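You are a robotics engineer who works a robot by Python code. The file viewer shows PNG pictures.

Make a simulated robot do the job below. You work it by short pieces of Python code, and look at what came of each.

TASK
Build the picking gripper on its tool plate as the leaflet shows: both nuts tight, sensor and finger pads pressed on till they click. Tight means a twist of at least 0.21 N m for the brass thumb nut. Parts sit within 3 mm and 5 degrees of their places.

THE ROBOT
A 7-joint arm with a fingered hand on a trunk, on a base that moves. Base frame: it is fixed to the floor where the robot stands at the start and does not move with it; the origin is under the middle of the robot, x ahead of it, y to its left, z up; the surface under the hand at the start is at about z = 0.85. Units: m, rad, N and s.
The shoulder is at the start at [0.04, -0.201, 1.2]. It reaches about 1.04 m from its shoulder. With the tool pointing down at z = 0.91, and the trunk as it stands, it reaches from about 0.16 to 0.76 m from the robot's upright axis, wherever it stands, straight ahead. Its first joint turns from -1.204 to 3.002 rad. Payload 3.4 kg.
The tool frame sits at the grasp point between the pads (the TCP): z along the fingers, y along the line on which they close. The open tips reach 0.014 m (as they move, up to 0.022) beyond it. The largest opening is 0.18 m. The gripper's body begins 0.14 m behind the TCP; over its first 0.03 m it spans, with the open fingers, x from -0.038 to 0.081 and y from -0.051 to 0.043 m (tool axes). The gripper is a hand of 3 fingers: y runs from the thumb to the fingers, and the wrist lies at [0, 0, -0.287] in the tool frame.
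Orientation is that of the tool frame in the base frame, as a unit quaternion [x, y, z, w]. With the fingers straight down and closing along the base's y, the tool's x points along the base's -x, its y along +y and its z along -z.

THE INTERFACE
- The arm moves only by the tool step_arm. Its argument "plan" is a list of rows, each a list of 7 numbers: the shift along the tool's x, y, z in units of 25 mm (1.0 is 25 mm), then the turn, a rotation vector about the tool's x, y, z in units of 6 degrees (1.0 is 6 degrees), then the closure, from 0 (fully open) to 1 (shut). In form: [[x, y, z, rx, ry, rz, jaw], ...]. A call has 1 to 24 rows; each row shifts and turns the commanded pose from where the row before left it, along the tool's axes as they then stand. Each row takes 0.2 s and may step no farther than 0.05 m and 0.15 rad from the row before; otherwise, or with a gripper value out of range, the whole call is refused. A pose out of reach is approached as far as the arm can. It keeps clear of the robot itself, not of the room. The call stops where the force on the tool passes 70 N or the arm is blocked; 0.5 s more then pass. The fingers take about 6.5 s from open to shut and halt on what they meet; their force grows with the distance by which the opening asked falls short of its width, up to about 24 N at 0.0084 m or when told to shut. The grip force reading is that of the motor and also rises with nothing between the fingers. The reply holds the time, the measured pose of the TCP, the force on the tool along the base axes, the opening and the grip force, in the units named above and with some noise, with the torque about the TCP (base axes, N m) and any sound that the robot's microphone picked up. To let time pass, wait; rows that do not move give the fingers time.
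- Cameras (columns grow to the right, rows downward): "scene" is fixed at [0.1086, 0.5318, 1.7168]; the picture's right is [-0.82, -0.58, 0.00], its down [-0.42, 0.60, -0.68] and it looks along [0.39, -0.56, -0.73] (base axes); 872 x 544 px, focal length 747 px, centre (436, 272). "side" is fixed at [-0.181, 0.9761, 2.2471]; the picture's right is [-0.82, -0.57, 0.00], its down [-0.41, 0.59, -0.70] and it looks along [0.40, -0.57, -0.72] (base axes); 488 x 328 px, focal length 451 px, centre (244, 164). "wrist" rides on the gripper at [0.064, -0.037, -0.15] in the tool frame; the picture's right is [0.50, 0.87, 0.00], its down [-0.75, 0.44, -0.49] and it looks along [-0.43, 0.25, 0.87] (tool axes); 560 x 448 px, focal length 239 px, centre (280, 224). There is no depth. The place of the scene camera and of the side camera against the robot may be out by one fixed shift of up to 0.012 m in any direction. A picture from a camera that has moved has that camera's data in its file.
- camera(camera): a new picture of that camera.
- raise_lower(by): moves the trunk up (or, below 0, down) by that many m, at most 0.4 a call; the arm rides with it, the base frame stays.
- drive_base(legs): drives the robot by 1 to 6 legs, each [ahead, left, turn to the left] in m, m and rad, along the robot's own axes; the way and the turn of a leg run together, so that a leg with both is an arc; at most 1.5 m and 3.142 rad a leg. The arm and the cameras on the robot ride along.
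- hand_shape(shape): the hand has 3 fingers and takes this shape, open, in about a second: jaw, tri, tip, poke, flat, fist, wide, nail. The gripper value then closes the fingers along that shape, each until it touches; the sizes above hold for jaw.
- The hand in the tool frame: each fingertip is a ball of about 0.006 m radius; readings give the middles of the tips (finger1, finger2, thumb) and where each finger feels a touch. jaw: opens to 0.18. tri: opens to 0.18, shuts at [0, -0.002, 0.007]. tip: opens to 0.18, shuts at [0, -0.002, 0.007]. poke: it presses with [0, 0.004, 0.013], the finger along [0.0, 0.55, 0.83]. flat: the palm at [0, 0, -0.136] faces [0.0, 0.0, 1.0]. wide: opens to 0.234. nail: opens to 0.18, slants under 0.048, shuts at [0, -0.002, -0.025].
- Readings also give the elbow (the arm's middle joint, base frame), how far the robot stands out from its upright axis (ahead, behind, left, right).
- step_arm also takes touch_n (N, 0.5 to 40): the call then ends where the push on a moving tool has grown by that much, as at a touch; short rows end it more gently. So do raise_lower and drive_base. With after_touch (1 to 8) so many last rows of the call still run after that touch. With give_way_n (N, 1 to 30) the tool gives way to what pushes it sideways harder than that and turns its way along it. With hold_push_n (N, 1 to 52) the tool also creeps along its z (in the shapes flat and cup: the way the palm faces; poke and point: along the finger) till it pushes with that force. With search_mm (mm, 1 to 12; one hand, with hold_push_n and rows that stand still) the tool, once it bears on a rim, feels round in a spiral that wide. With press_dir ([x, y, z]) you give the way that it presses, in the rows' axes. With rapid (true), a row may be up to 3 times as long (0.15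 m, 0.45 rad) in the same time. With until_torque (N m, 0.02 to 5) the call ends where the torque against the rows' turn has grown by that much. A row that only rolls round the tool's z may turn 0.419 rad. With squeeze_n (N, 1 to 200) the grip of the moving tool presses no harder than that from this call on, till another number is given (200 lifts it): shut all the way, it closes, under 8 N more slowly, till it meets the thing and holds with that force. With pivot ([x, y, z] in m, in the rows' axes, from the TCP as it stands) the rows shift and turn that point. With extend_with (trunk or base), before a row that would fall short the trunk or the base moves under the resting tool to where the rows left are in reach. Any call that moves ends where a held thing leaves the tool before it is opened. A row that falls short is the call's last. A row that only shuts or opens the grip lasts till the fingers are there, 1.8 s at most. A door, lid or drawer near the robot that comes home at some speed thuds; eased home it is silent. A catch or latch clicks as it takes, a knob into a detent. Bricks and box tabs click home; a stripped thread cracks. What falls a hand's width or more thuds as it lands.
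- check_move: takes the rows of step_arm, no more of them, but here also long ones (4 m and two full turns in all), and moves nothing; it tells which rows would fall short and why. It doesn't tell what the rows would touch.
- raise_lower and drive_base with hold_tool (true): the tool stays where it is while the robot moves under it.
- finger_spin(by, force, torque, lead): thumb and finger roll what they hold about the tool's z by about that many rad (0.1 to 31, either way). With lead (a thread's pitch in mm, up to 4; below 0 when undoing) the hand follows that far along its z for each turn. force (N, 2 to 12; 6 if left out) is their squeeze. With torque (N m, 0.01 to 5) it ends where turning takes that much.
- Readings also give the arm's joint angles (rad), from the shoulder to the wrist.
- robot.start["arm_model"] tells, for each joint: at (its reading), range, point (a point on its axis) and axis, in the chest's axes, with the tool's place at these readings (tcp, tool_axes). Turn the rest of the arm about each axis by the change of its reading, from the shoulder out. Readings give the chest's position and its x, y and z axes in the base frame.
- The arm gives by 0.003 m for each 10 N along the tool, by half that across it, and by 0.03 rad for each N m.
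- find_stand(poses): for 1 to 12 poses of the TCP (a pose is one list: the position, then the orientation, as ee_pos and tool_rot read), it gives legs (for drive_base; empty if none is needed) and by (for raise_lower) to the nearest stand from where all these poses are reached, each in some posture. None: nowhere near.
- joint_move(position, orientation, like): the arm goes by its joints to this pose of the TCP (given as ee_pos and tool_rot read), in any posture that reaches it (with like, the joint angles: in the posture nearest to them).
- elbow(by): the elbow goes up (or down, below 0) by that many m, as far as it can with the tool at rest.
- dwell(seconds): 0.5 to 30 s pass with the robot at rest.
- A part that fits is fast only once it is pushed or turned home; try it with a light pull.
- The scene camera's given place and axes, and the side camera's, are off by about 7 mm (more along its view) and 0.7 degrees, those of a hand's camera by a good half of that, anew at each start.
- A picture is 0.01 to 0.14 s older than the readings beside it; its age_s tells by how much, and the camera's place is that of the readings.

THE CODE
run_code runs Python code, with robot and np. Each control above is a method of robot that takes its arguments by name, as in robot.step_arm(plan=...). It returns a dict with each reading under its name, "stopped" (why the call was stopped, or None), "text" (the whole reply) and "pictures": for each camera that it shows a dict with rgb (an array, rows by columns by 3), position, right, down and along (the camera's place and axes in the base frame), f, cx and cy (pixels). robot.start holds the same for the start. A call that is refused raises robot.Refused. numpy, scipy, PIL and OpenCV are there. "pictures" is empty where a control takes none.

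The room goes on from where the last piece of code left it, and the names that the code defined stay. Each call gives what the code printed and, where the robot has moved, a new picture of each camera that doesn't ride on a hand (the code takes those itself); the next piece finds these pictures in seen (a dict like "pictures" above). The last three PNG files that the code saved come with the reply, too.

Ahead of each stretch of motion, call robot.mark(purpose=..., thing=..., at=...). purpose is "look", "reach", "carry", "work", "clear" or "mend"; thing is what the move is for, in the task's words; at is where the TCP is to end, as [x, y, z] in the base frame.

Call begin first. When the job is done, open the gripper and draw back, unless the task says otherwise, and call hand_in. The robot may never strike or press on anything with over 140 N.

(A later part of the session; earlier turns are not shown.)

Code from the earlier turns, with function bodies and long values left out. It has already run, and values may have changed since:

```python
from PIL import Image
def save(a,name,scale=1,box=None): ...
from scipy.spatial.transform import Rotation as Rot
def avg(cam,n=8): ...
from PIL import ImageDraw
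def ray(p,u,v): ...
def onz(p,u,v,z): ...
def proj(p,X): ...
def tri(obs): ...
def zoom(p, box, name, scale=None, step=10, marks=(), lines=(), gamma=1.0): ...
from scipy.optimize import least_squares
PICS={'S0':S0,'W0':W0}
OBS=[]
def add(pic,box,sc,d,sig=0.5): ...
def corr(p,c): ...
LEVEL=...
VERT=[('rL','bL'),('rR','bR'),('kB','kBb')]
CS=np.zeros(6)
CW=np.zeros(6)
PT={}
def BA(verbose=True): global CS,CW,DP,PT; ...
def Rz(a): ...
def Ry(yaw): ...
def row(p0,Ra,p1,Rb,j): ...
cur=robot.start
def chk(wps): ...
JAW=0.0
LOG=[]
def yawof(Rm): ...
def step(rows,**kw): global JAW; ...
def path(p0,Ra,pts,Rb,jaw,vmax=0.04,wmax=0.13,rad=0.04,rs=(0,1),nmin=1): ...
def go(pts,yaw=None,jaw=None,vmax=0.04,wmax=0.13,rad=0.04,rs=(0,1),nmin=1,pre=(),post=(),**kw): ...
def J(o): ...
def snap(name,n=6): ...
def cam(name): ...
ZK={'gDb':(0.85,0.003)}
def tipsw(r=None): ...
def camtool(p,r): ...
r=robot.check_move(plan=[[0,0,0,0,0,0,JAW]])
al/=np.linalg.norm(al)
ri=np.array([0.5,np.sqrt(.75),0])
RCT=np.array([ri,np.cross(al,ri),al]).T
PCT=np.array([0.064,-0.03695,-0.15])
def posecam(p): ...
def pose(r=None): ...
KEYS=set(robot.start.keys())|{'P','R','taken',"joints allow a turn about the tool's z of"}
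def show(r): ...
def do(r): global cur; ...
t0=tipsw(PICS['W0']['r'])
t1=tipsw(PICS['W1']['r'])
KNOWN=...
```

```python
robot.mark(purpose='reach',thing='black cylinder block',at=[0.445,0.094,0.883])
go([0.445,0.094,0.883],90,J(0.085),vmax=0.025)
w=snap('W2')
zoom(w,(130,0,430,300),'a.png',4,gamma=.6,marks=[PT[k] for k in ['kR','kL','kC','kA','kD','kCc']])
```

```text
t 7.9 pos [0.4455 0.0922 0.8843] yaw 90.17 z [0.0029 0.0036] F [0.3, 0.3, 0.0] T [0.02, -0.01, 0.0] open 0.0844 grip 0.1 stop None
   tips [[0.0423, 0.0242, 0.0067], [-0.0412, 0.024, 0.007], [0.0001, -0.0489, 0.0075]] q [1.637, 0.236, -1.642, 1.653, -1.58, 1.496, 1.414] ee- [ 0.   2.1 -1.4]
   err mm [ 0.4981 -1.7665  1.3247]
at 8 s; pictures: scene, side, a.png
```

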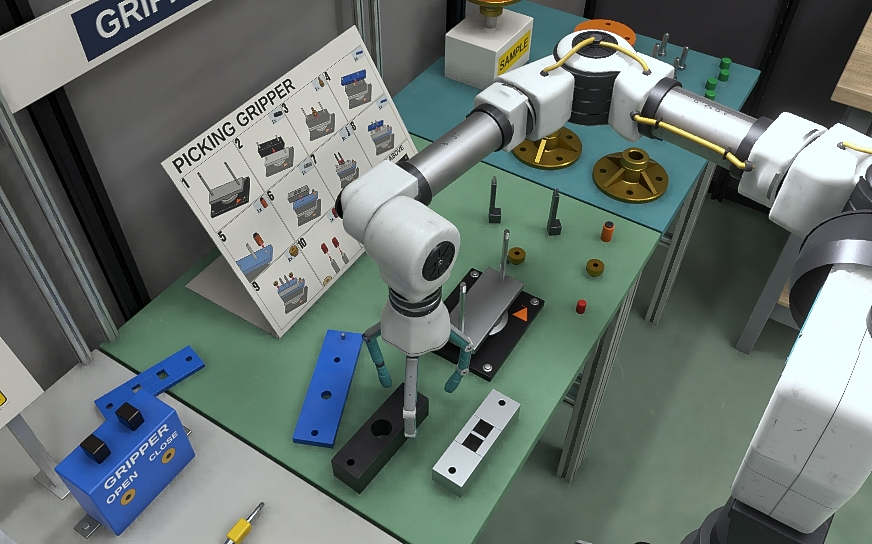

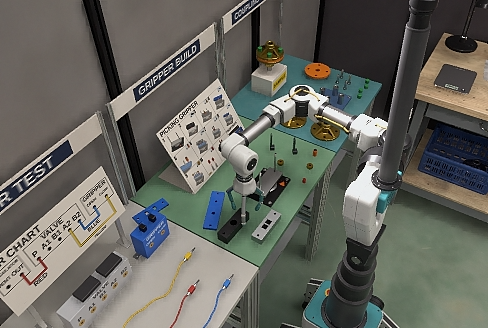

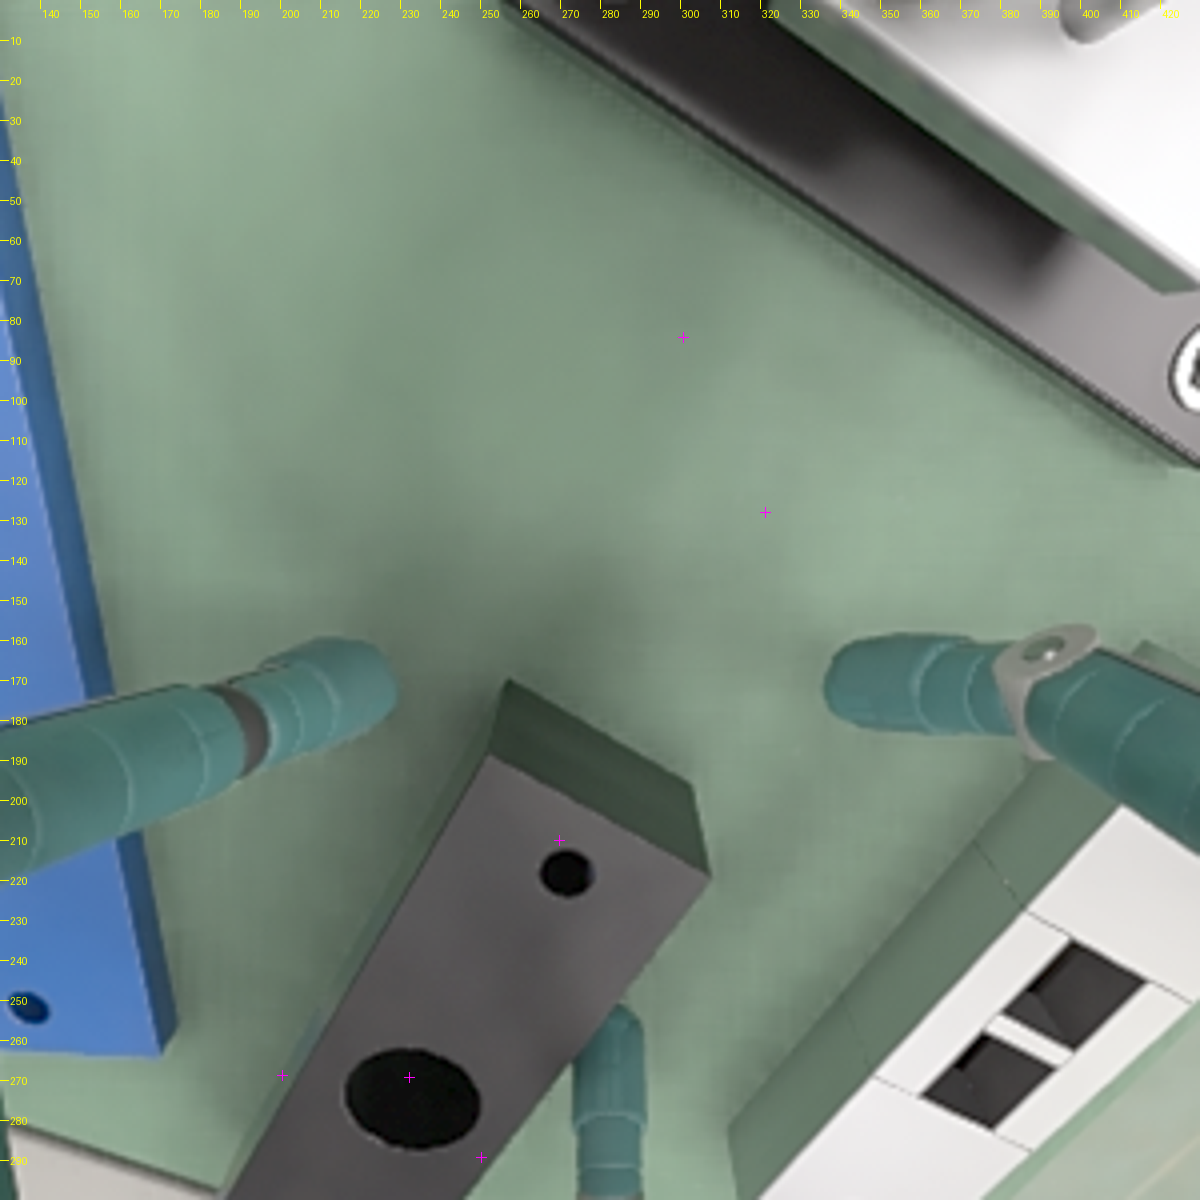

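```python
s=snap('S2');w=snap('W2')
def Z(p,box,sc,x,y,z): return onz(p,box[0]+x/sc,box[1]+y/sc,z)
for n,xy in dict(R=(567,873),C=(413,1099),A=(489,753),B=(711,877)).items(): print(n,Z(w,(130,0),4,*xy,0.8899))
print(Z(w,(130,0),4,508,678,0.851),Z(w,(130,0),4,692,784,0.851))
zoom(s,(280,320,530,505),'a.png',4,gamma=.6,marks=list(PT.values()))
zoom(w,(0,0,560,448),'b.png',2.5,step=50,gamma=.7,marks=[v for k,v in PT.items() if k[0]!='k'])
```

```text
R [0.4499 0.0985 0.8899]
C [0.4513 0.1583 0.8899]
A [0.4712 0.0858 0.8899]
B [0.4283 0.0868 0.8899]
[0.4715 0.086  0.851 ] [0.4286 0.0867 0.851 ]
at 8 s; pictures: a.png, b.png
```

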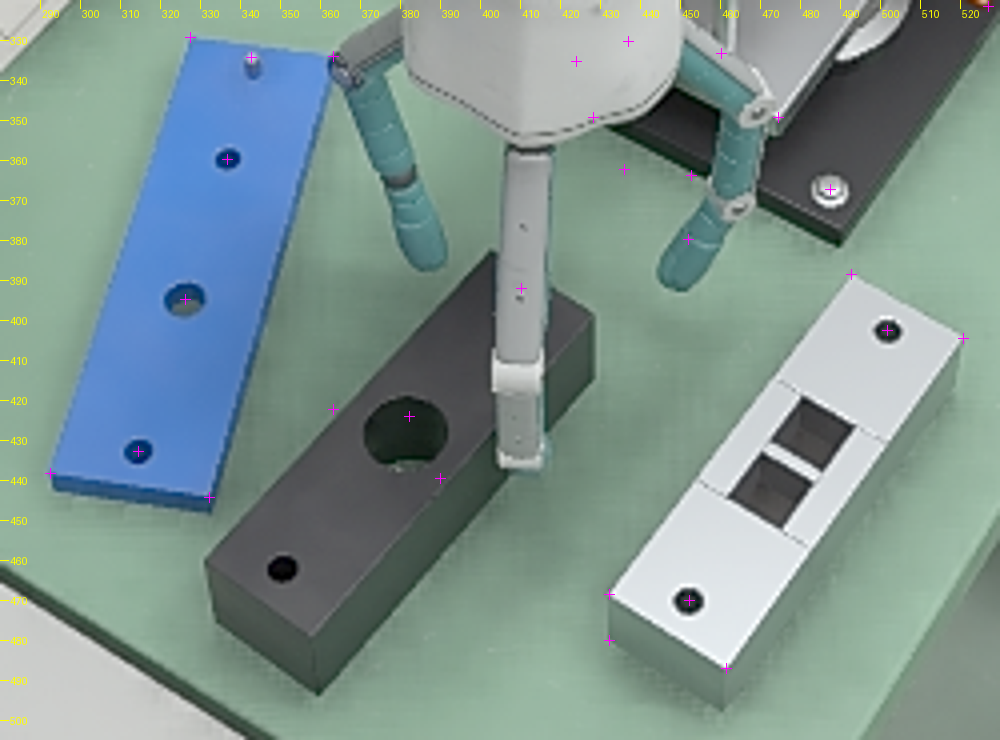

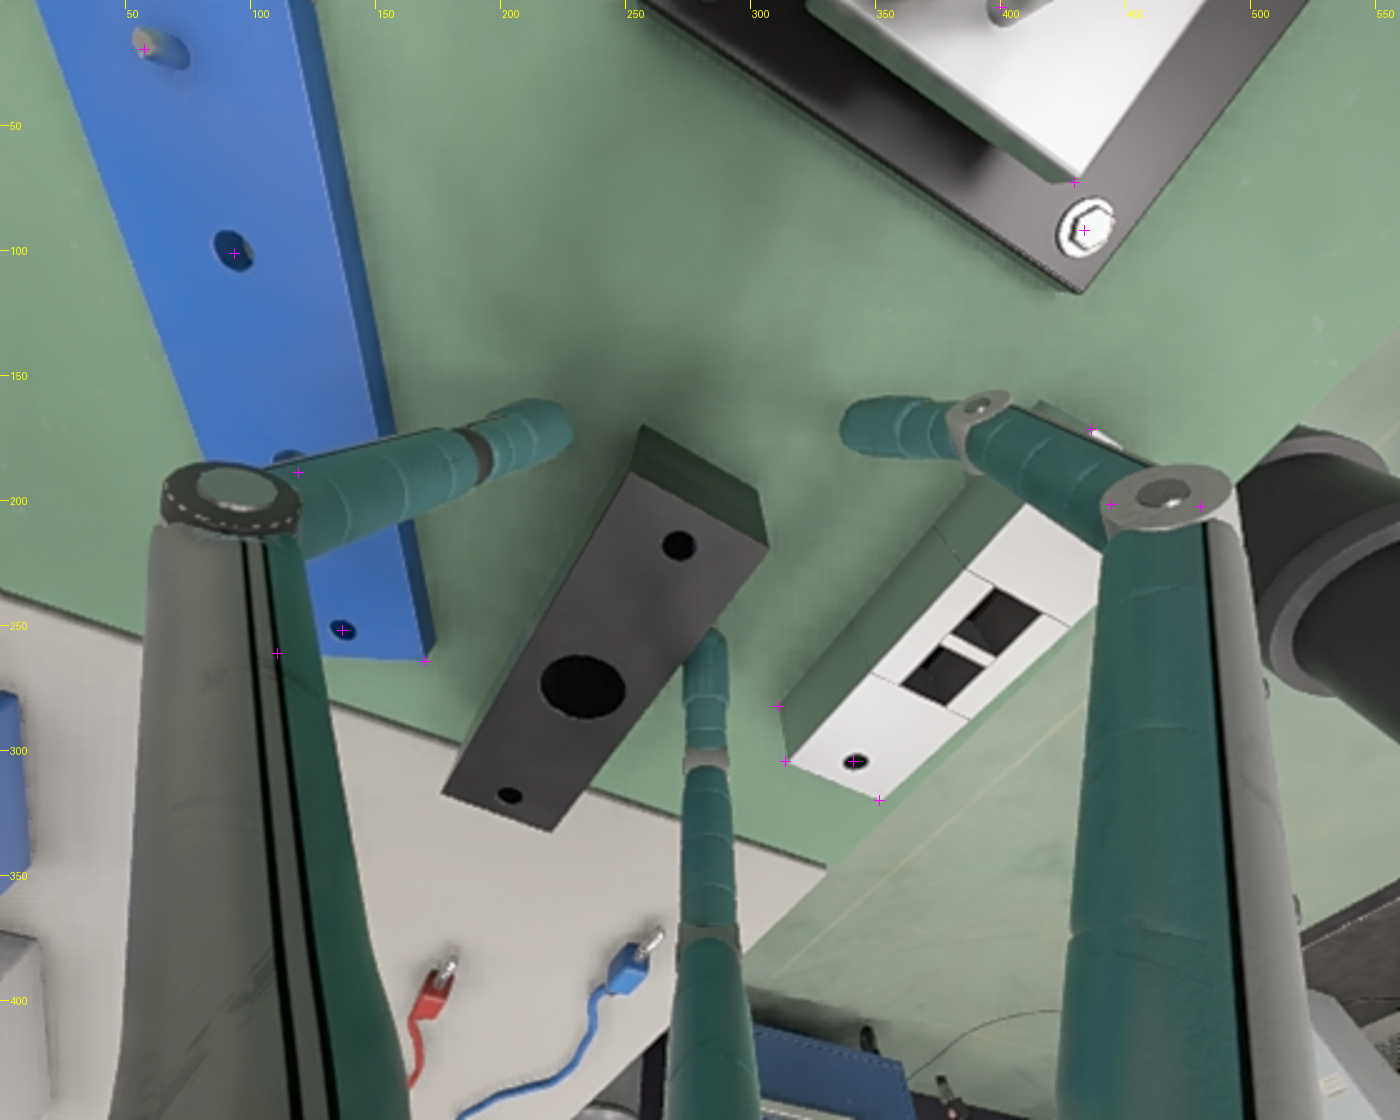

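```python
import time
FT='fingertips at the last pose, as now bent (base frame)'
def cmdpose():
    rng=np.random.default_rng(0);A=[];B=[];ft=np.array(cur['fingertips'])
    for d in [[6,0,0],[-6,0,0],[0,6,0],[0,-6,0],[0,0,-6],[0,0,3]]:
        d=np.array(d)+rng.uniform(-.3,.3,3)
        r=robot.check_move(plan=[list(map(float,d))+[0,0,0,float(JAW)]])
        A+=list(ft+d*0.025);B+=list(r[FT])
    A=np.array(A);B=np.array(B)
    Rm=Rot.align_vectors(B-B.mean(0),A-A.mean(0))[0].as_matrix()
    return B.mean(0)-Rm@A.mean(0),Rm
t=time.time();pc,Rc=cmdpose();print(pc,yawof(Rc),Rc[:2,2],time.time()-t)
robot.mark(purpose='reach',thing='black cylinder block',at=[0.4423,0.1585,0.884])
go([[0.441,0.108,0.884],[0.4423,0.1585,0.884]],88.7,vmax=0.018)
pc,Rc=cmdpose();print(pc,yawof(Rc),Rc[:2,2])
w=snap('W3')
zoom(w,(0,0,560,448),'b.png',2.5,step=50,gamma=.7,marks=[v for k,v in PT.items() if k[0]!='k']+[[0.4499,0.0985,0.8899],[0.4513,0.1583,0.8899]])
```

```text
[0.4456 0.0953 0.8831] 90.05344549145781 [0.0037 0.0026] 0.527097225189209
t 9.6 pos [0.4429 0.1597 0.883 ] yaw 88.91 z [ 0.0005 -0.0035] F [0.0, 0.1, 0.4] T [-0.05, -0.02, 0.02] open 0.0844 grip 0.1 stop None
   tips [[0.0423, 0.0242, 0.0067], [-0.0412, 0.024, 0.007], [0.0001, -0.0489, 0.0075]] q [1.642, 0.061, -1.649, 1.501, -1.562, 1.494, 1.459] ee- [-0.4  1.8 -0.7]
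   err mm [ 0.6441  1.1629 -1.0434]
[0.4426 0.1617 0.8827] 88.55130001418495 [ 0.001  -0.0019]
at 10 s; pictures: scene, side, b.png
```

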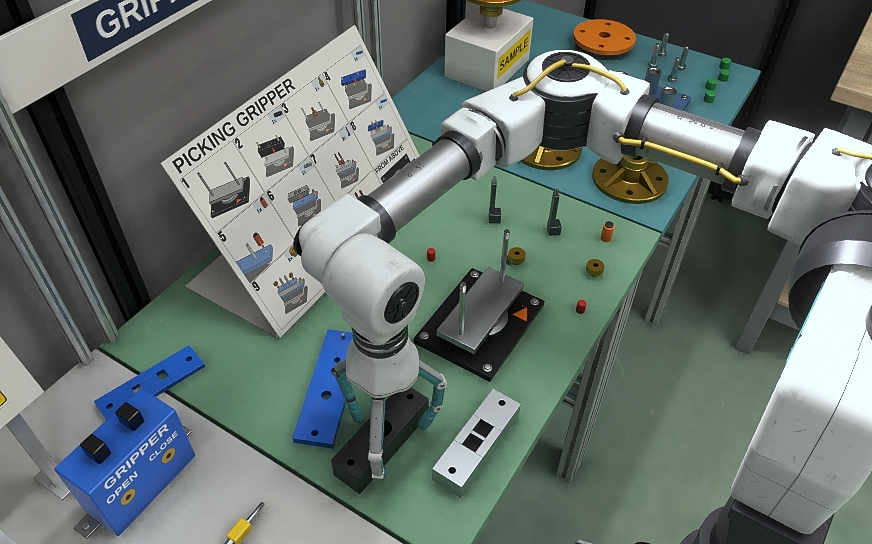

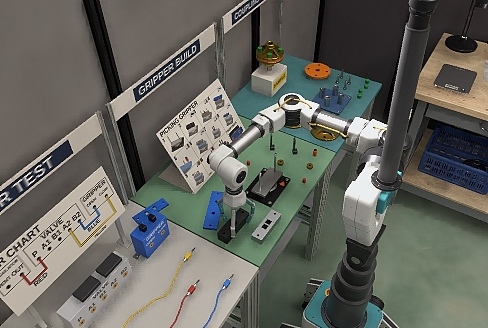

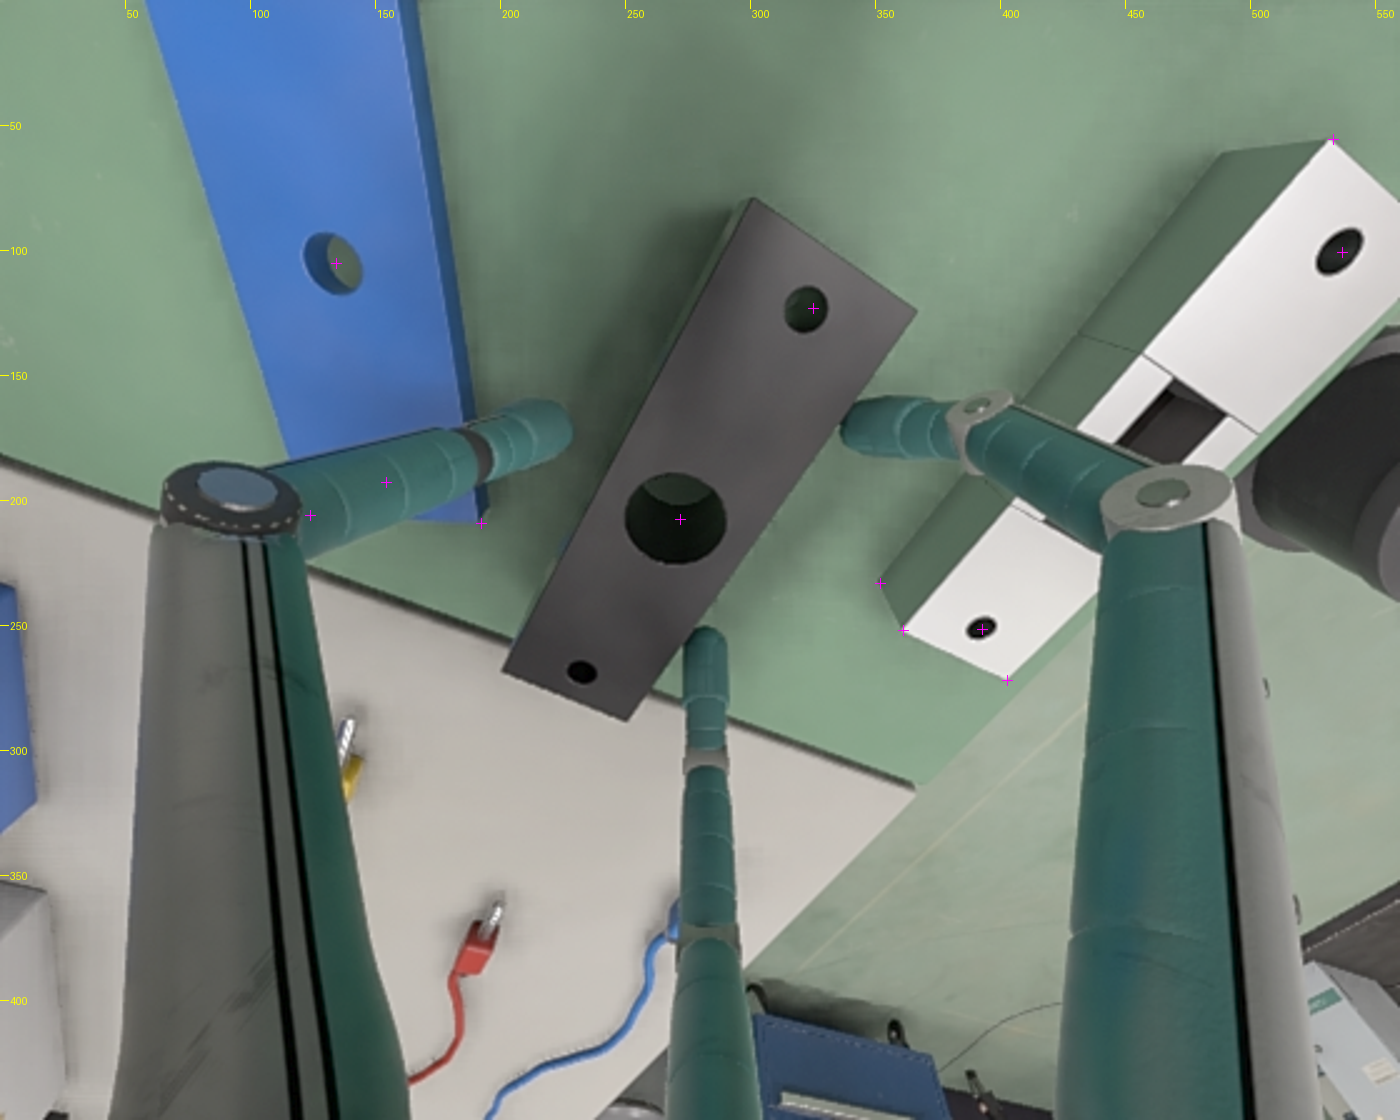

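```python
add('W2',(0,0),2.5,dict(lP=(144,42),lR=(233,250),lL=(343,630),lCc=(426,660),gDb=(779,706),gD=(787,762),gL=(855,762),gC=(881,800),sC=(1090,227),pC=(1078,179)),0.5)
add('W3',(0,0),2.5,dict(lC=(333,263.5),lCc=(478,521),gA=(1329,139),gAb=(1222,153),gR=(1339,251.5),gDb=(878,583),gD=(902,630),gL=(981.5,628),gC=(1007,680)),0.5)
def grip(j=1,n=1,**kw): return step([[0,0,0,0,0,0,j]]*n,**kw)
r=grip(1,3)
w=snap('W4')
zoom(w,(170,60,400,300),'b.png',4,gamma=.6)
```

```text
t 12.8 pos [0.4416 0.1607 0.8816] yaw 88.90 z [ 0.0028 -0.0035] F [-0.8, 0.0, -0.1] T [0.03, -0.01, 0.03] open 0.0462 grip 23.9 stop None
   tips [[0.0043, 0.0124, 0.0029], [-0.0088, 0.0118, 0.0031], [-0.0001, -0.0377, 0.0075]] q [1.642, 0.061, -1.651, 1.504, -1.564, 1.492, 1.463] ee- [0.7 1.2 1.2]
    mean force : [-0.63, -0.11, 0.04]
    touch : [[0.0041, 0.0091, 0.0045], [-0.0087, 0.0084, 0.0047], [0.0001, -0.0344, 0.0065]]
at 13 s; pictures: scene, side, b.png
```

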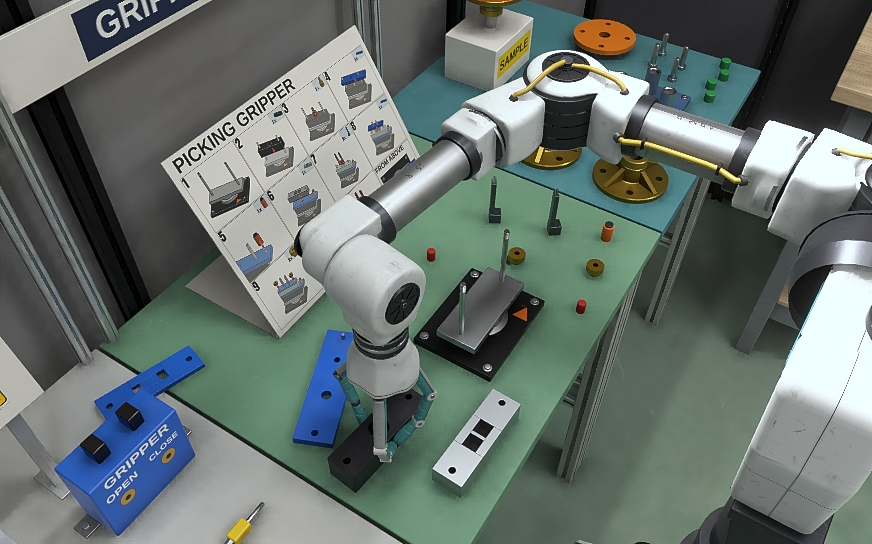

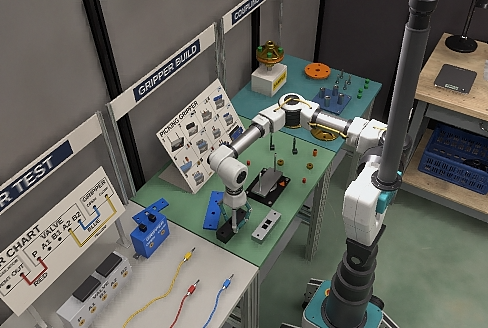

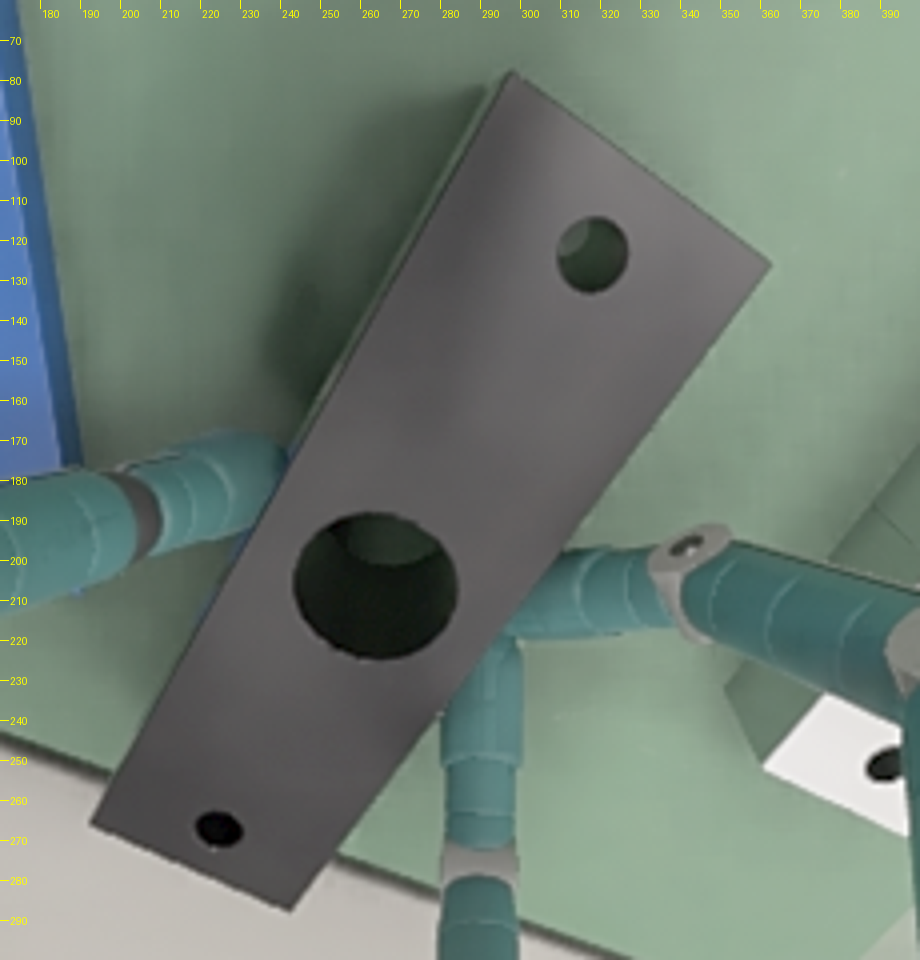

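```python
OFF=np.array([0.0003,0.0018,-0.0003])  # commanded minus camera-derived
def go(pts,yaw=None,jaw=None,vmax=0.04,wmax=0.13,rad=0.04,rs=(0,1),nmin=1,pre=(),post=(),base='cmd',**kw):
    if np.isscalar(pts[0]): pts=[pts]
    if base=='cmd':
        p,Ra=cmdpose();p=p-OFF
    else: p,Ra=pose()
    Rb=Ra if yaw is None else (Ry(yaw) if np.isscalar(yaw) else yaw)
    pts=[[p[k] if q[k] is None else q[k] for k in range(3)] for q in pts]
    rows=list(pre)+path(p,Ra,pts,Rb,JAW if jaw is None else jaw,vmax,wmax,rad,rs,nmin)+list(post)
    while rows:
        r=step(rows[:24],**kw);rows=rows[24:]
        if r['stopped']: break
    print('   err mm',(pose()[0]-pts[-1])*1000)
    return r
robot.mark(purpose='carry',thing='black cylinder block',at=[0.444,-0.086,0.922])
go([[None,None,1.055],[0.412,-0.075,1.055]],94,vmax=0.028,rad=0.07)
w=snap('W5');s=snap('S5')
zoom(w,(150,20,430,320),'b.png',4.5,gamma=.7,marks=[v for k,v in PT.items() if k[0]!='k'])
```

```text
t 16.6 pos [ 0.4139 -0.0759  1.0559] yaw 94.04 z [ 0.005  -0.0017] F [0.0, 0.2, -5.4] T [-0.03, 0.1, 0.0] open 0.0459 grip 23.9 stop None
   tips [[0.0031, 0.0111, 0.0035], [-0.0106, 0.0097, 0.0039], [-0.0006, -0.0391, 0.0059]] q [1.82, 0.663, -1.4, 1.948, -1.333, 1.778, 1.25] ee- [-0.7  2.6 -1.7]
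    touch : [[0.0026, 0.008, 0.0051], [-0.0111, 0.0068, 0.0053], [-0.0003, -0.0362, 0.0056]]
   err mm [ 1.8837 -0.923   0.8889]
at 17 s; pictures: scene, side, b.png
```

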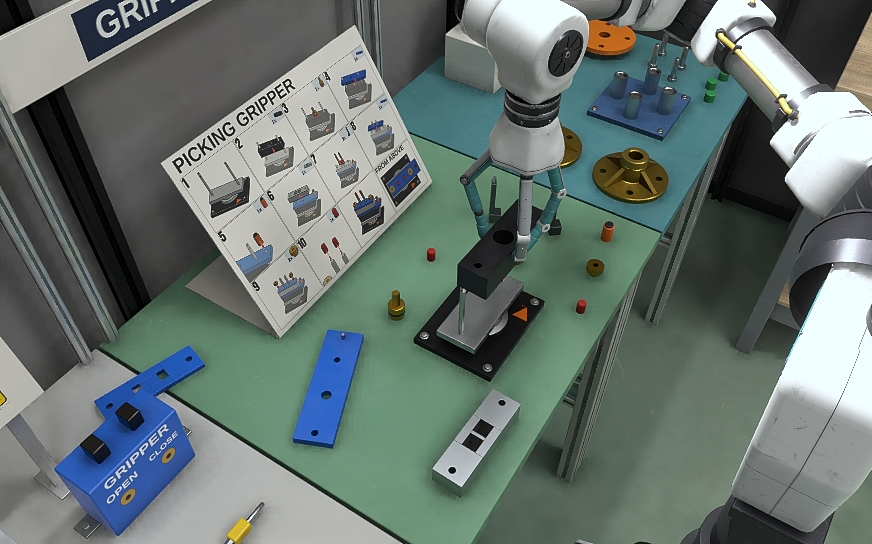

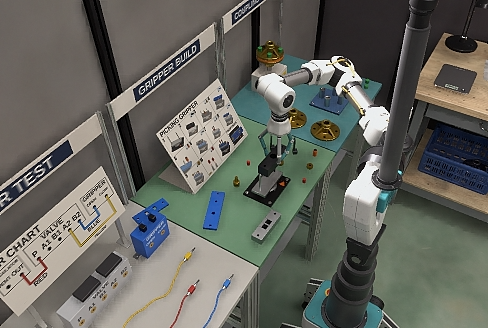

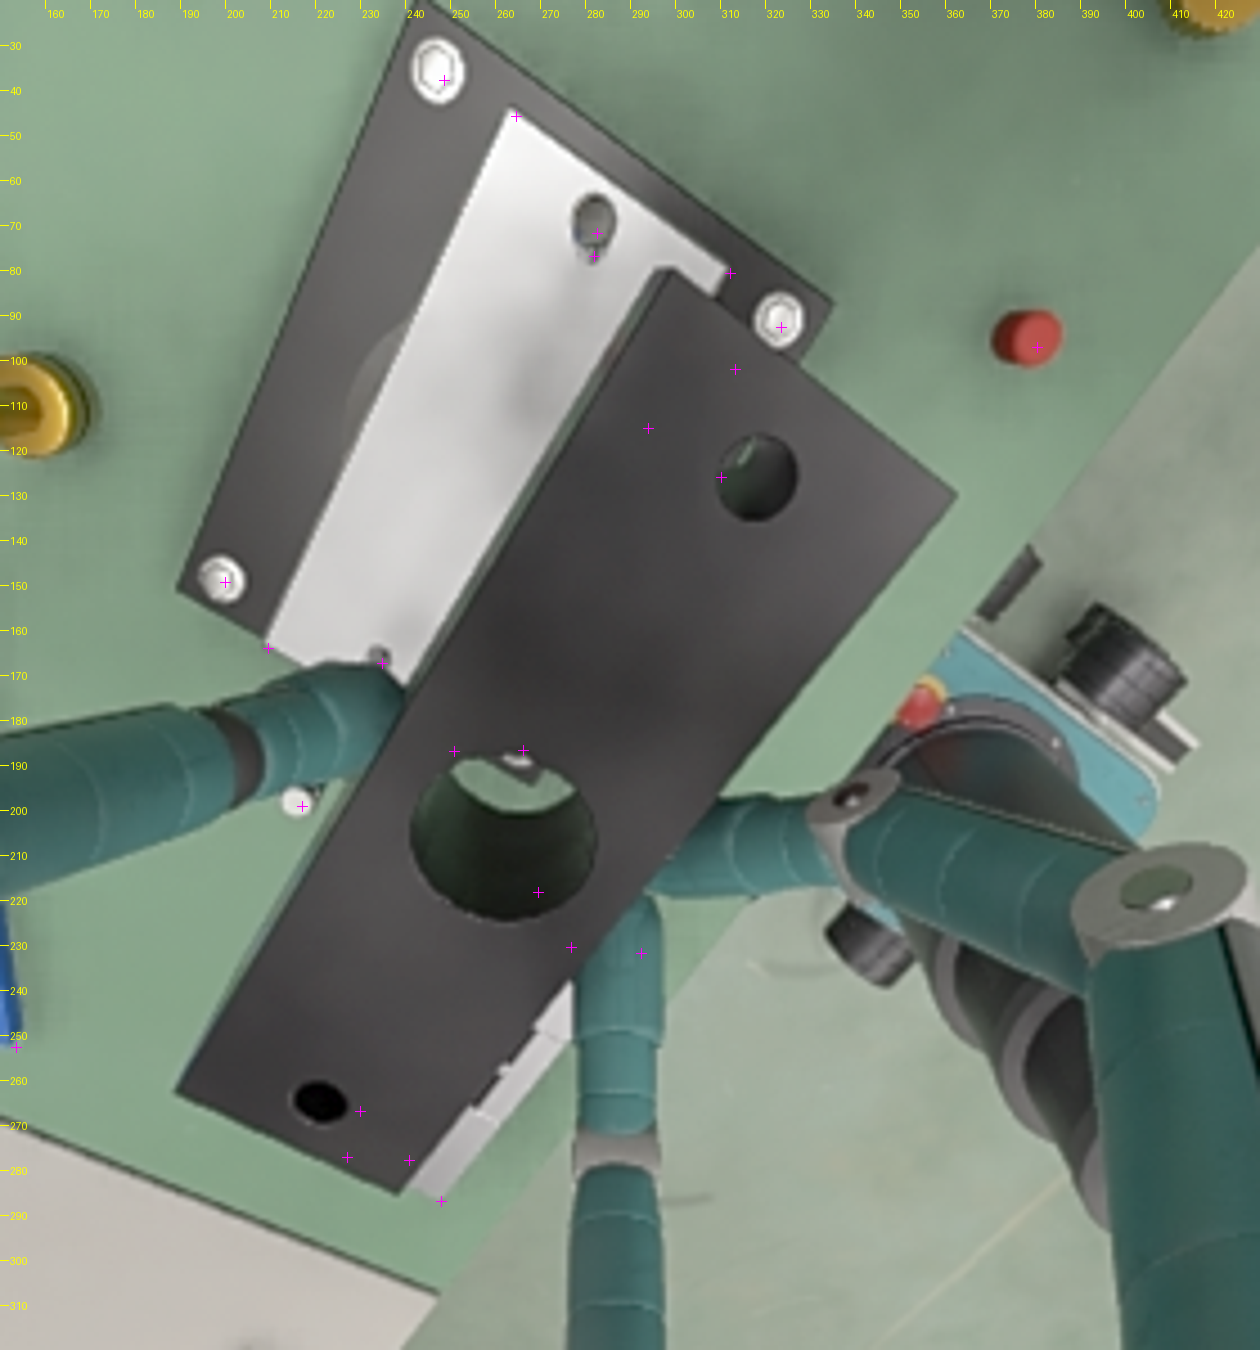

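```python
add('W5',(150,20),4.5,dict(sA=(437,69),pA=(510,106),pB=(731,264),sB=(780,319),rR=(595,216),rL=(297,802),sD=(220,579),pD=(263,645),padN=(1034,336),bL=(378,657)),0.4)
import inspect
SP,SR=0.001,0.002
def BA(verbose=True,useee=False):
    global CS,CW,PT,DP
    cnt={}
    for o in OBS: cnt[o[1]]=cnt.get(o[1],0)+1
    names=[n for n in sorted(cnt) if cnt[n]>1]; ix={n:i for i,n in enumerate(names)}
    ob=[o for o in OBS if o[1] in ix]
    wp=sorted({o[0] for o in ob if o[0][0]=='W'}); wi={n:i for i,n in enumerate(wp)}
    X0=np.array([PT[n] if n in PT else tri([(cam(o[0]),o[2],o[3]) for o in ob if o[1]==n])[0] for n in names])
    byp={}
    for o in ob: byp.setdefault(o[0],[]).append(o)
    byp={k:(np.array([ix[o[1]] for o in v]),np.array([o[2:4] for o in v]),np.array([o[4] for o in v])) for k,v in byp.items()}
    nw=len(wp)
    def sh(k): return np.array(PICS[k]['r']['ee_pos'])-PICS[k]['r']['P']
    def cm(k,x,dp=1):
        if k[0]=='S': return corr(PICS[k],x[:6])
        q=corr(PICS[k],x[6:12]+(dp*x[12+6*wi[k]:18+6*wi[k]] if k in wi else 0))
        if useee and dp: q['position']=q['position']+sh(k)
        return q
    def f(x):
        X=x[12+6*nw:].reshape(-1,3);res=[]
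        for k,(ii,uv,sg) in byp.items(): res.append(((proj(cm(k,x),X[ii])-uv)/sg[:,None]).ravel())
        for k,P,u,v,sg in KNOWN: res.append((proj(cm(k,x,0),P)-[u,v])/sg/(2 if k[0]=='S' else 1))
        res.append(x[:3]/0.008);res.append(x[3:6]/0.01);res.append(x[6:9]/0.003);res.append(x[9:12]/0.006)
        res.append((x[12:12+6*nw].reshape(-1,6)/([SP]*3+[SR]*3)).ravel())
        for L in LEVEL:
            z=np.array([X[ix[n],2] for n in L if n in ix])
            if len(z)>1: res.append((z-z.mean())/0.0002)
        for a,b in VERT:
            if a in ix and b in ix: res.append((X[ix[a],:2]-X[ix[b],:2])/0.0002)
        for n,(z,s) in ZK.items():
            if n in ix: res.append([(X[ix[n],2]-z)/s])
        return np.concatenate(res)
    s=least_squares(f,np.r_[CS,CW,np.zeros(6*nw),X0.ravel()],loss='soft_l1',x_scale=0.001)
    CS,CW=s.x[:6],s.x[6:12];X=s.x[12+6*nw:].reshape(-1,3)
    DP={k:s.x[12+6*i:18+6*i] for k,i in wi.items()}
    PT.update({n:X[i] for n,i in ix.items()})
    cov=np.linalg.inv(s.jac.T@s.jac);sd=np.sqrt(np.diag(cov))
    print('cost',s.cost,'CS',CS);print('CW',CW,sd[6:12])
    for k,(ii,uv,sg) in byp.items():
        e=proj(cm(k,s.x),X[ii])-uv;en=np.linalg.norm(e,axis=1)
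        ex=''
        if k in wi:
            a=posecam(corr(PICS[k],DP[k]));b=posecam(PICS[k]);ex=f"dTCP {np.round((a[0]-b[0])*1000,1)} rot {np.round(Rot.from_matrix(a[1]@b[1].T).as_rotvec()*1000,1)} ee {np.round(sh(k)*1000,1)}"
        print(k,'rms %.2f'%np.sqrt((en**2).mean()),[(names[i],np.round(q,1).tolist()) for i,q,m in zip(ii,e,en) if m>1],ex)
    if verbose:
        for n,i in ix.items():
            if verbose is True or n in verbose: print(n,X[i],end='; ')
        print()
BA(['rL','rR','gDb','pA'],True)
BA(['rL','rR','gDb','pA'])
zoom(cam('S5'),(440,170,570,310),'a.png',7,gamma=.5)
```

```text
cost 25.262498228645406 CS [-0.0061 -0.003  -0.0062 -0.0008  0.01   -0.0056]
CW [-0.002  -0.0017  0.0003 -0.0093  0.0033  0.0001] [0.0005 0.001  0.0015 0.0019 0.0025 0.0031]
S0 rms 0.28 [] 
W0 rms 0.32 [('kA', [-1.0, 0.6])] dTCP [-0.2 -0.6  0. ] rot [-0.8 -0.9  1.3] ee [ 1.2  2.1 -1. ]
W1 rms 0.20 [] dTCP [-0.2 -0.4 -0.5] rot [-0.5  0.3 -0.4] ee [0.6 2.1 0.2]
W2 rms 0.18 [] dTCP [0.1 0.3 0.5] rot [ 0.7 -0.3  1. ] ee [ 0.   2.1 -1.4]
W3 rms 0.20 [] dTCP [-0.3 -0.5  0.2] rot [-0.7  0.2 -0.2] ee [-0.4  1.8 -0.7]
W5 rms 0.24 [] dTCP [-0.4  0.4 -0.5] rot [-0.3  1.1 -1. ] ee [-0.7  2.6 -1.7]
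gDb [0.369  0.1645 0.8515]; pA [ 0.4921 -0.1567  0.8922]; rL [ 0.4548 -0.0246  0.9954]; rR [ 0.4611 -0.1446  0.9954]; 
cost 25.52900723714484 CS [-0.0059 -0.0031 -0.0059 -0.0006  0.0105 -0.006 ]
CW [-0.002  -0.0016  0.0017 -0.0094  0.0033 -0.0002] [0.0005 0.001  0.0015 0.0019 0.0025 0.0031]
S0 rms 0.28 [] 
W0 rms 0.32 [('kA', [-1.0, 0.6])] dTCP [ 0.  -0.3  0. ] rot [-0.7 -0.9  1.3] ee [ 1.2  2.1 -1. ]
W1 rms 0.20 [] dTCP [ 0.5 -0.3  0.4] rot [-0.2 -0.2 -0.5] ee [0.6 2.1 0.2]
W2 rms 0.18 [] dTCP [ 0.3  0.4 -0.2] rot [ 0.5 -0.5  0.9] ee [ 0.   2.1 -1.4]
W3 rms 0.20 [] dTCP [-0.5 -0.6  0.2] rot [-0.7  0.4 -0.2] ee [-0.4  1.8 -0.7]
W5 rms 0.24 [] dTCP [-0.8  0.8 -1. ] rot [-0.1  1.4 -0.9] ee [-0.7  2.6 -1.7]
gDb [0.3688 0.1634 0.8509]; pA [ 0.492  -0.1581  0.8917]; rL [ 0.4546 -0.0258  0.995 ]; rR [ 0.461  -0.146   0.9949];
at 17 s; pictures: a.png
```

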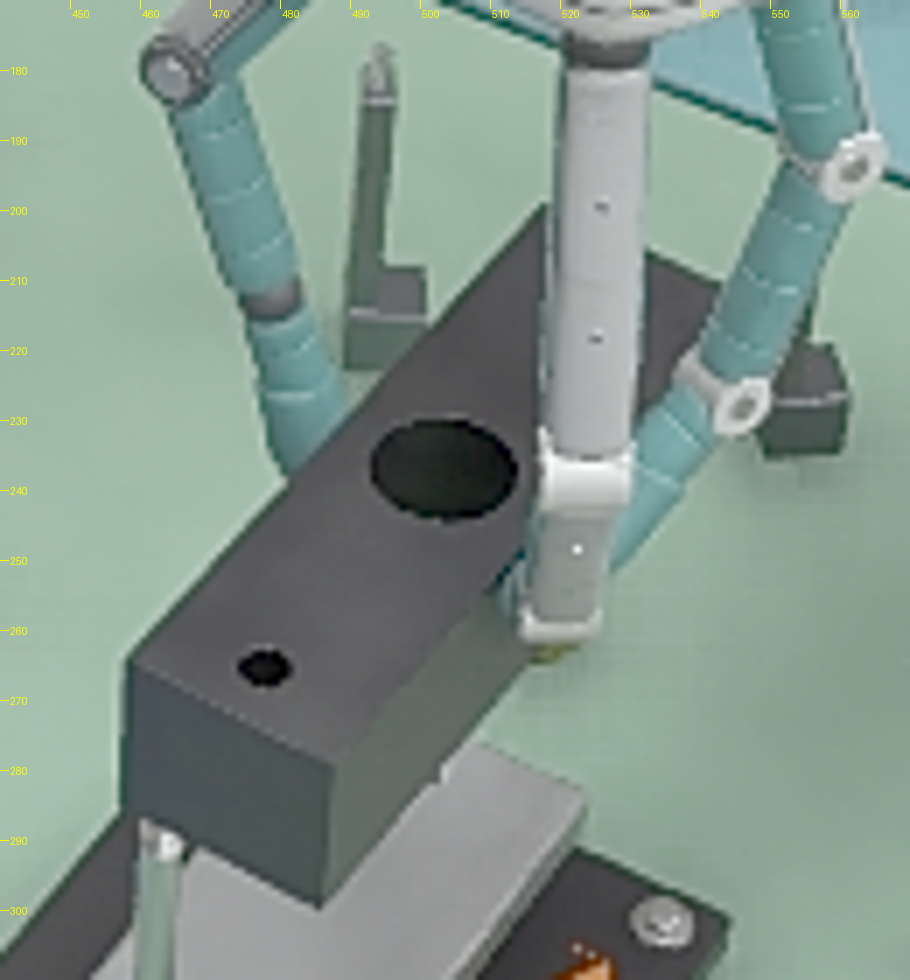

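```python
from scipy.ndimage import map_coordinates, gaussian_filter
def seg(a,b,n=None,m=0.08):
    a=np.array(a,float);b=np.array(b,float);L=np.linalg.norm(b-a);n=n or 20
    t=np.linspace(m,1-m,n)[:,None];return np.c_[a+(b-a)*t,np.tile((b-a)/L,(n,1))]
def circ(c,r,n=24,a0=0,a1=360):
    a=np.radians(np.linspace(a0,a1,n,endpoint=(a1-a0)<360));return np.c_[c[0]+r*np.cos(a),c[1]+r*np.sin(a),c[2]+0*a,-np.sin(a),np.cos(a),0*a]
def boxe(x0,x1,y0,y1,z0,z1,o):
    # visible edges of a box seen from o (object frame)
    lo=[x0,y0,z0];hi=[x1,y1,z1];E=[]
    for ax in range(3):
        b,c=[k for k in range(3) if k!=ax]
        for sb in (0,1):
            for sc in (0,1):
                vb=o[b]>hi[b] if sb else o[b]<lo[b]; vc=o[c]>hi[c] if sc else o[c]<lo[c]
                if vb or vc:
                    A=[0,0,0];A[b]=(lo,hi)[sb][b];A[c]=(lo,hi)[sc][c];B=list(A);A[ax]=lo[ax];B[ax]=hi[ax]
                    E.append(seg(A,B,[14,30,8][ax]))
    return E
def findedge(p,uv,nr,rng):
    if 'g' not in p: p['g']=[gaussian_filter(255*(p['rgb'][...,k]/255.)**0.8,0.5) for k in range(3)]
    s=np.arange(-rng-.5,rng+.51,0.25);P=uv[:,None,:]+s[None,:,None]*nr[:,None,:]-0.5
    I=np.stack([map_coordinates(g,[P[...,1],P[...,0]],order=3,prefilter=False,mode='nearest') for g in p['g']],-1)
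    G=np.linalg.norm(I[:,2:]-I[:,:-2],axis=2)*2;s=s[1:-1]
    pk=np.zeros_like(G);pk[:,1:-1]=G[:,1:-1]*((G[:,1:-1]>=G[:,2:])&(G[:,1:-1]>=G[:,:-2]))
    i=np.clip((pk*np.exp(-(s/rng)**2)).argmax(1),1,len(s)-2);k=np.arange(len(i))
    a,b,c=G[k,i-1],G[k,i],G[k,i+1];d=s[i]+0.25*np.clip((a-c)/(2*(a-2*b+c)-1e-9),-1,1)
    h,w_=p['rgb'].shape[:2]
    ok=(pk[k,i]>2.5)&(uv[:,0]>3)&(uv[:,1]>3)&(uv[:,0]<w_-3)&(uv[:,1]<h-3)
    return d,ok
def fit(model,pics,t,Rm,par=(),psig=None,tsig=(.01,.01,.01),rsig=(.2,.2,.2),rngs=(5,3,2,1.5,1.5),draw=None,quiet=False):
    t=np.array(t,float);par=np.array(par,float);x=np.zeros(6+len(par));sg=np.r_[tsig,rsig,psig if psig is not None else [0.002]*len(par)]
    def st(x): return t+x[:3],Rot.from_rotvec(x[3:6]).as_matrix()@Rm,par+x[6:]
    for rng in rngs:
        T,R_,q=st(x);D=[]
        for p in pics:
            o=R_.T@(p['position']-T);E=np.vstack(model(q,o));X=E[:,:3]@R_.T+T
            uv=proj(p,X);tg=proj(p,X+1e-4*E[:,3:]@R_.T)-uv;tg/=np.linalg.norm(tg,axis=1)[:,None];nr=np.c_[-tg[:,1],tg[:,0]]
            d,ok=findedge(p,uv,nr,rng);D.append((p,o,uv+d[:,None]*nr,nr,ok))
        def f(x):
            T,R_,q=st(x)
            return np.concatenate([(((proj(p,np.vstack(model(q,o))[:,:3]@R_.T+T)-m)*nr).sum(1))[ok]/0.3 for p,o,m,nr,ok in D])
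        wt=np.ones(len(f(x)))
        for it in range(4):
            s=least_squares(lambda x:np.r_[f(x)*wt,x/sg],x,x_scale=0.001);x=s.x;wt=1/np.sqrt(1+(f(x)/(rng/1.5))**2)
    T,R_,q=st(x);sd=np.sqrt(np.diag(np.linalg.inv(s.jac.T@s.jac)))
    if not quiet: print('fit',T,'rot deg',np.round(Rot.from_matrix(R_).as_euler('zxy',degrees=True),2),'par',q,'sd',np.round(sd*1000,2),'med',np.round(np.median(abs(f(x)))*.3,2),'n',len(wt))
    if draw:
        ims=[]
        for p,o,m,nr,ok in D:
            uv=proj(p,np.vstack(model(q,o))[:,:3]@R_.T+T);lo=np.maximum(uv.min(0)-12,0).astype(int);hi=np.minimum(uv.max(0)+12,p['rgb'].shape[1::-1]).astype(int);sc=600/max(hi-lo)
            im=Image.fromarray((255*(p['rgb']/255.)**.6).astype(np.uint8)).crop((*lo,*hi)).resize(tuple(((hi-lo)*sc).astype(int)),Image.BICUBIC);d=ImageDraw.Draw(im)
            for a in (uv-lo)*sc: d.rectangle([a[0]-.5,a[1]-.5,a[0]+.5,a[1]+.5],fill='magenta')
            ims.append(im)
        M=Image.new('RGB',(sum(i.width for i in ims),600));x0=0
        for i in ims: M.paste(i,(x0,0));x0+=i.width
        M.save(draw)
    return T,R_,q
def pnp(obs,t,Rm):
    def f(x):
        R_=Rot.from_rotvec(x[3:]).as_matrix()@Rm
        return np.r_[np.concatenate([proj(p,R_@np.array(X)+x[:3])-uv for p,X,uv in obs]),x[3:]*2]
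    s=least_squares(f,np.r_[t,0,0,0],x_scale=.001);R_=Rot.from_rotvec(s.x[3:]).as_matrix()@Rm
    print('pnp',s.x[:3],np.round(Rot.from_matrix(R_).as_euler('zxy',degrees=True),2),'rms',np.sqrt((s.fun**2).mean()));return s.x[:3],R_
def mblack(q,o):
    hw,hl,h,rh,rb=q
    return boxe(-hw,hw,-hl,hl,-h,0,o)+[circ((0,.06,0),rh),circ((0,-.06,0),rh),circ((0,0,0),rb,36)]
QK=[.0216,.072,.0384,.0046,.0125]
T,R_,QK=fit(mblack,[cam('S0'),cam('W1')],PT['kC'],np.eye(3),QK,rsig=(1e-4,1e-4,.1))
w=cam('W5');s=cam('S5')
U=lambda x,y,b=(150,20),sc=4.5:(b[0]+x/sc,b[1]+y/sc)
T,R_=pnp([(w,(0,-.06,0),U(757,477)),(w,(0,.06,0),U(320,1102)),(w,(-.0216,-.072,0),U(960,494)),(w,(.0216,-.072,0),U(672,266)),(w,(.0216,.072,0),U(175,1092)),(w,(-.0216,.072,0),U(399,1195))],pose()[0],np.eye(3))
fit(mblack,[w],T,R_,QK,psig=[1e-6]*5)
TB,RB,_=fit(mblack,[w,s],T,R_,QK,psig=[1e-6]*5,draw='a.png')
```

```text
fit [0.454  0.0941 0.8897] rot deg [-0.08  0.   -0.  ] par [0.0218 0.0721 0.0391 0.0044 0.0134] sd [0.03 0.04 0.07 0.1  0.1  0.61 0.03 0.05 0.21 0.05 0.05] med 0.11 n 458
pnp [ 0.4272 -0.0718  1.0615] [ 0.63 -1.79 -0.01] rms 0.09099055468055157
fit [ 0.4272 -0.0718  1.0613] rot deg [ 0.53 -1.32 -0.13] par [0.0218 0.0721 0.0391 0.0044 0.0134] sd [0.03 0.04 0.1  1.57 1.44 0.58 0.   0.   0.   0.   0.  ] med 0.21 n 215
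fit [ 0.4271 -0.0718  1.0612] rot deg [ 0.44 -1.11 -0.2 ] par [0.0218 0.0721 0.0391 0.0044 0.0134] sd [0.03 0.03 0.05 1.   1.3  0.5  0.   0.   0.   0.   0.  ] med 0.18 n 423
at 17 s; pictures: a.png
```

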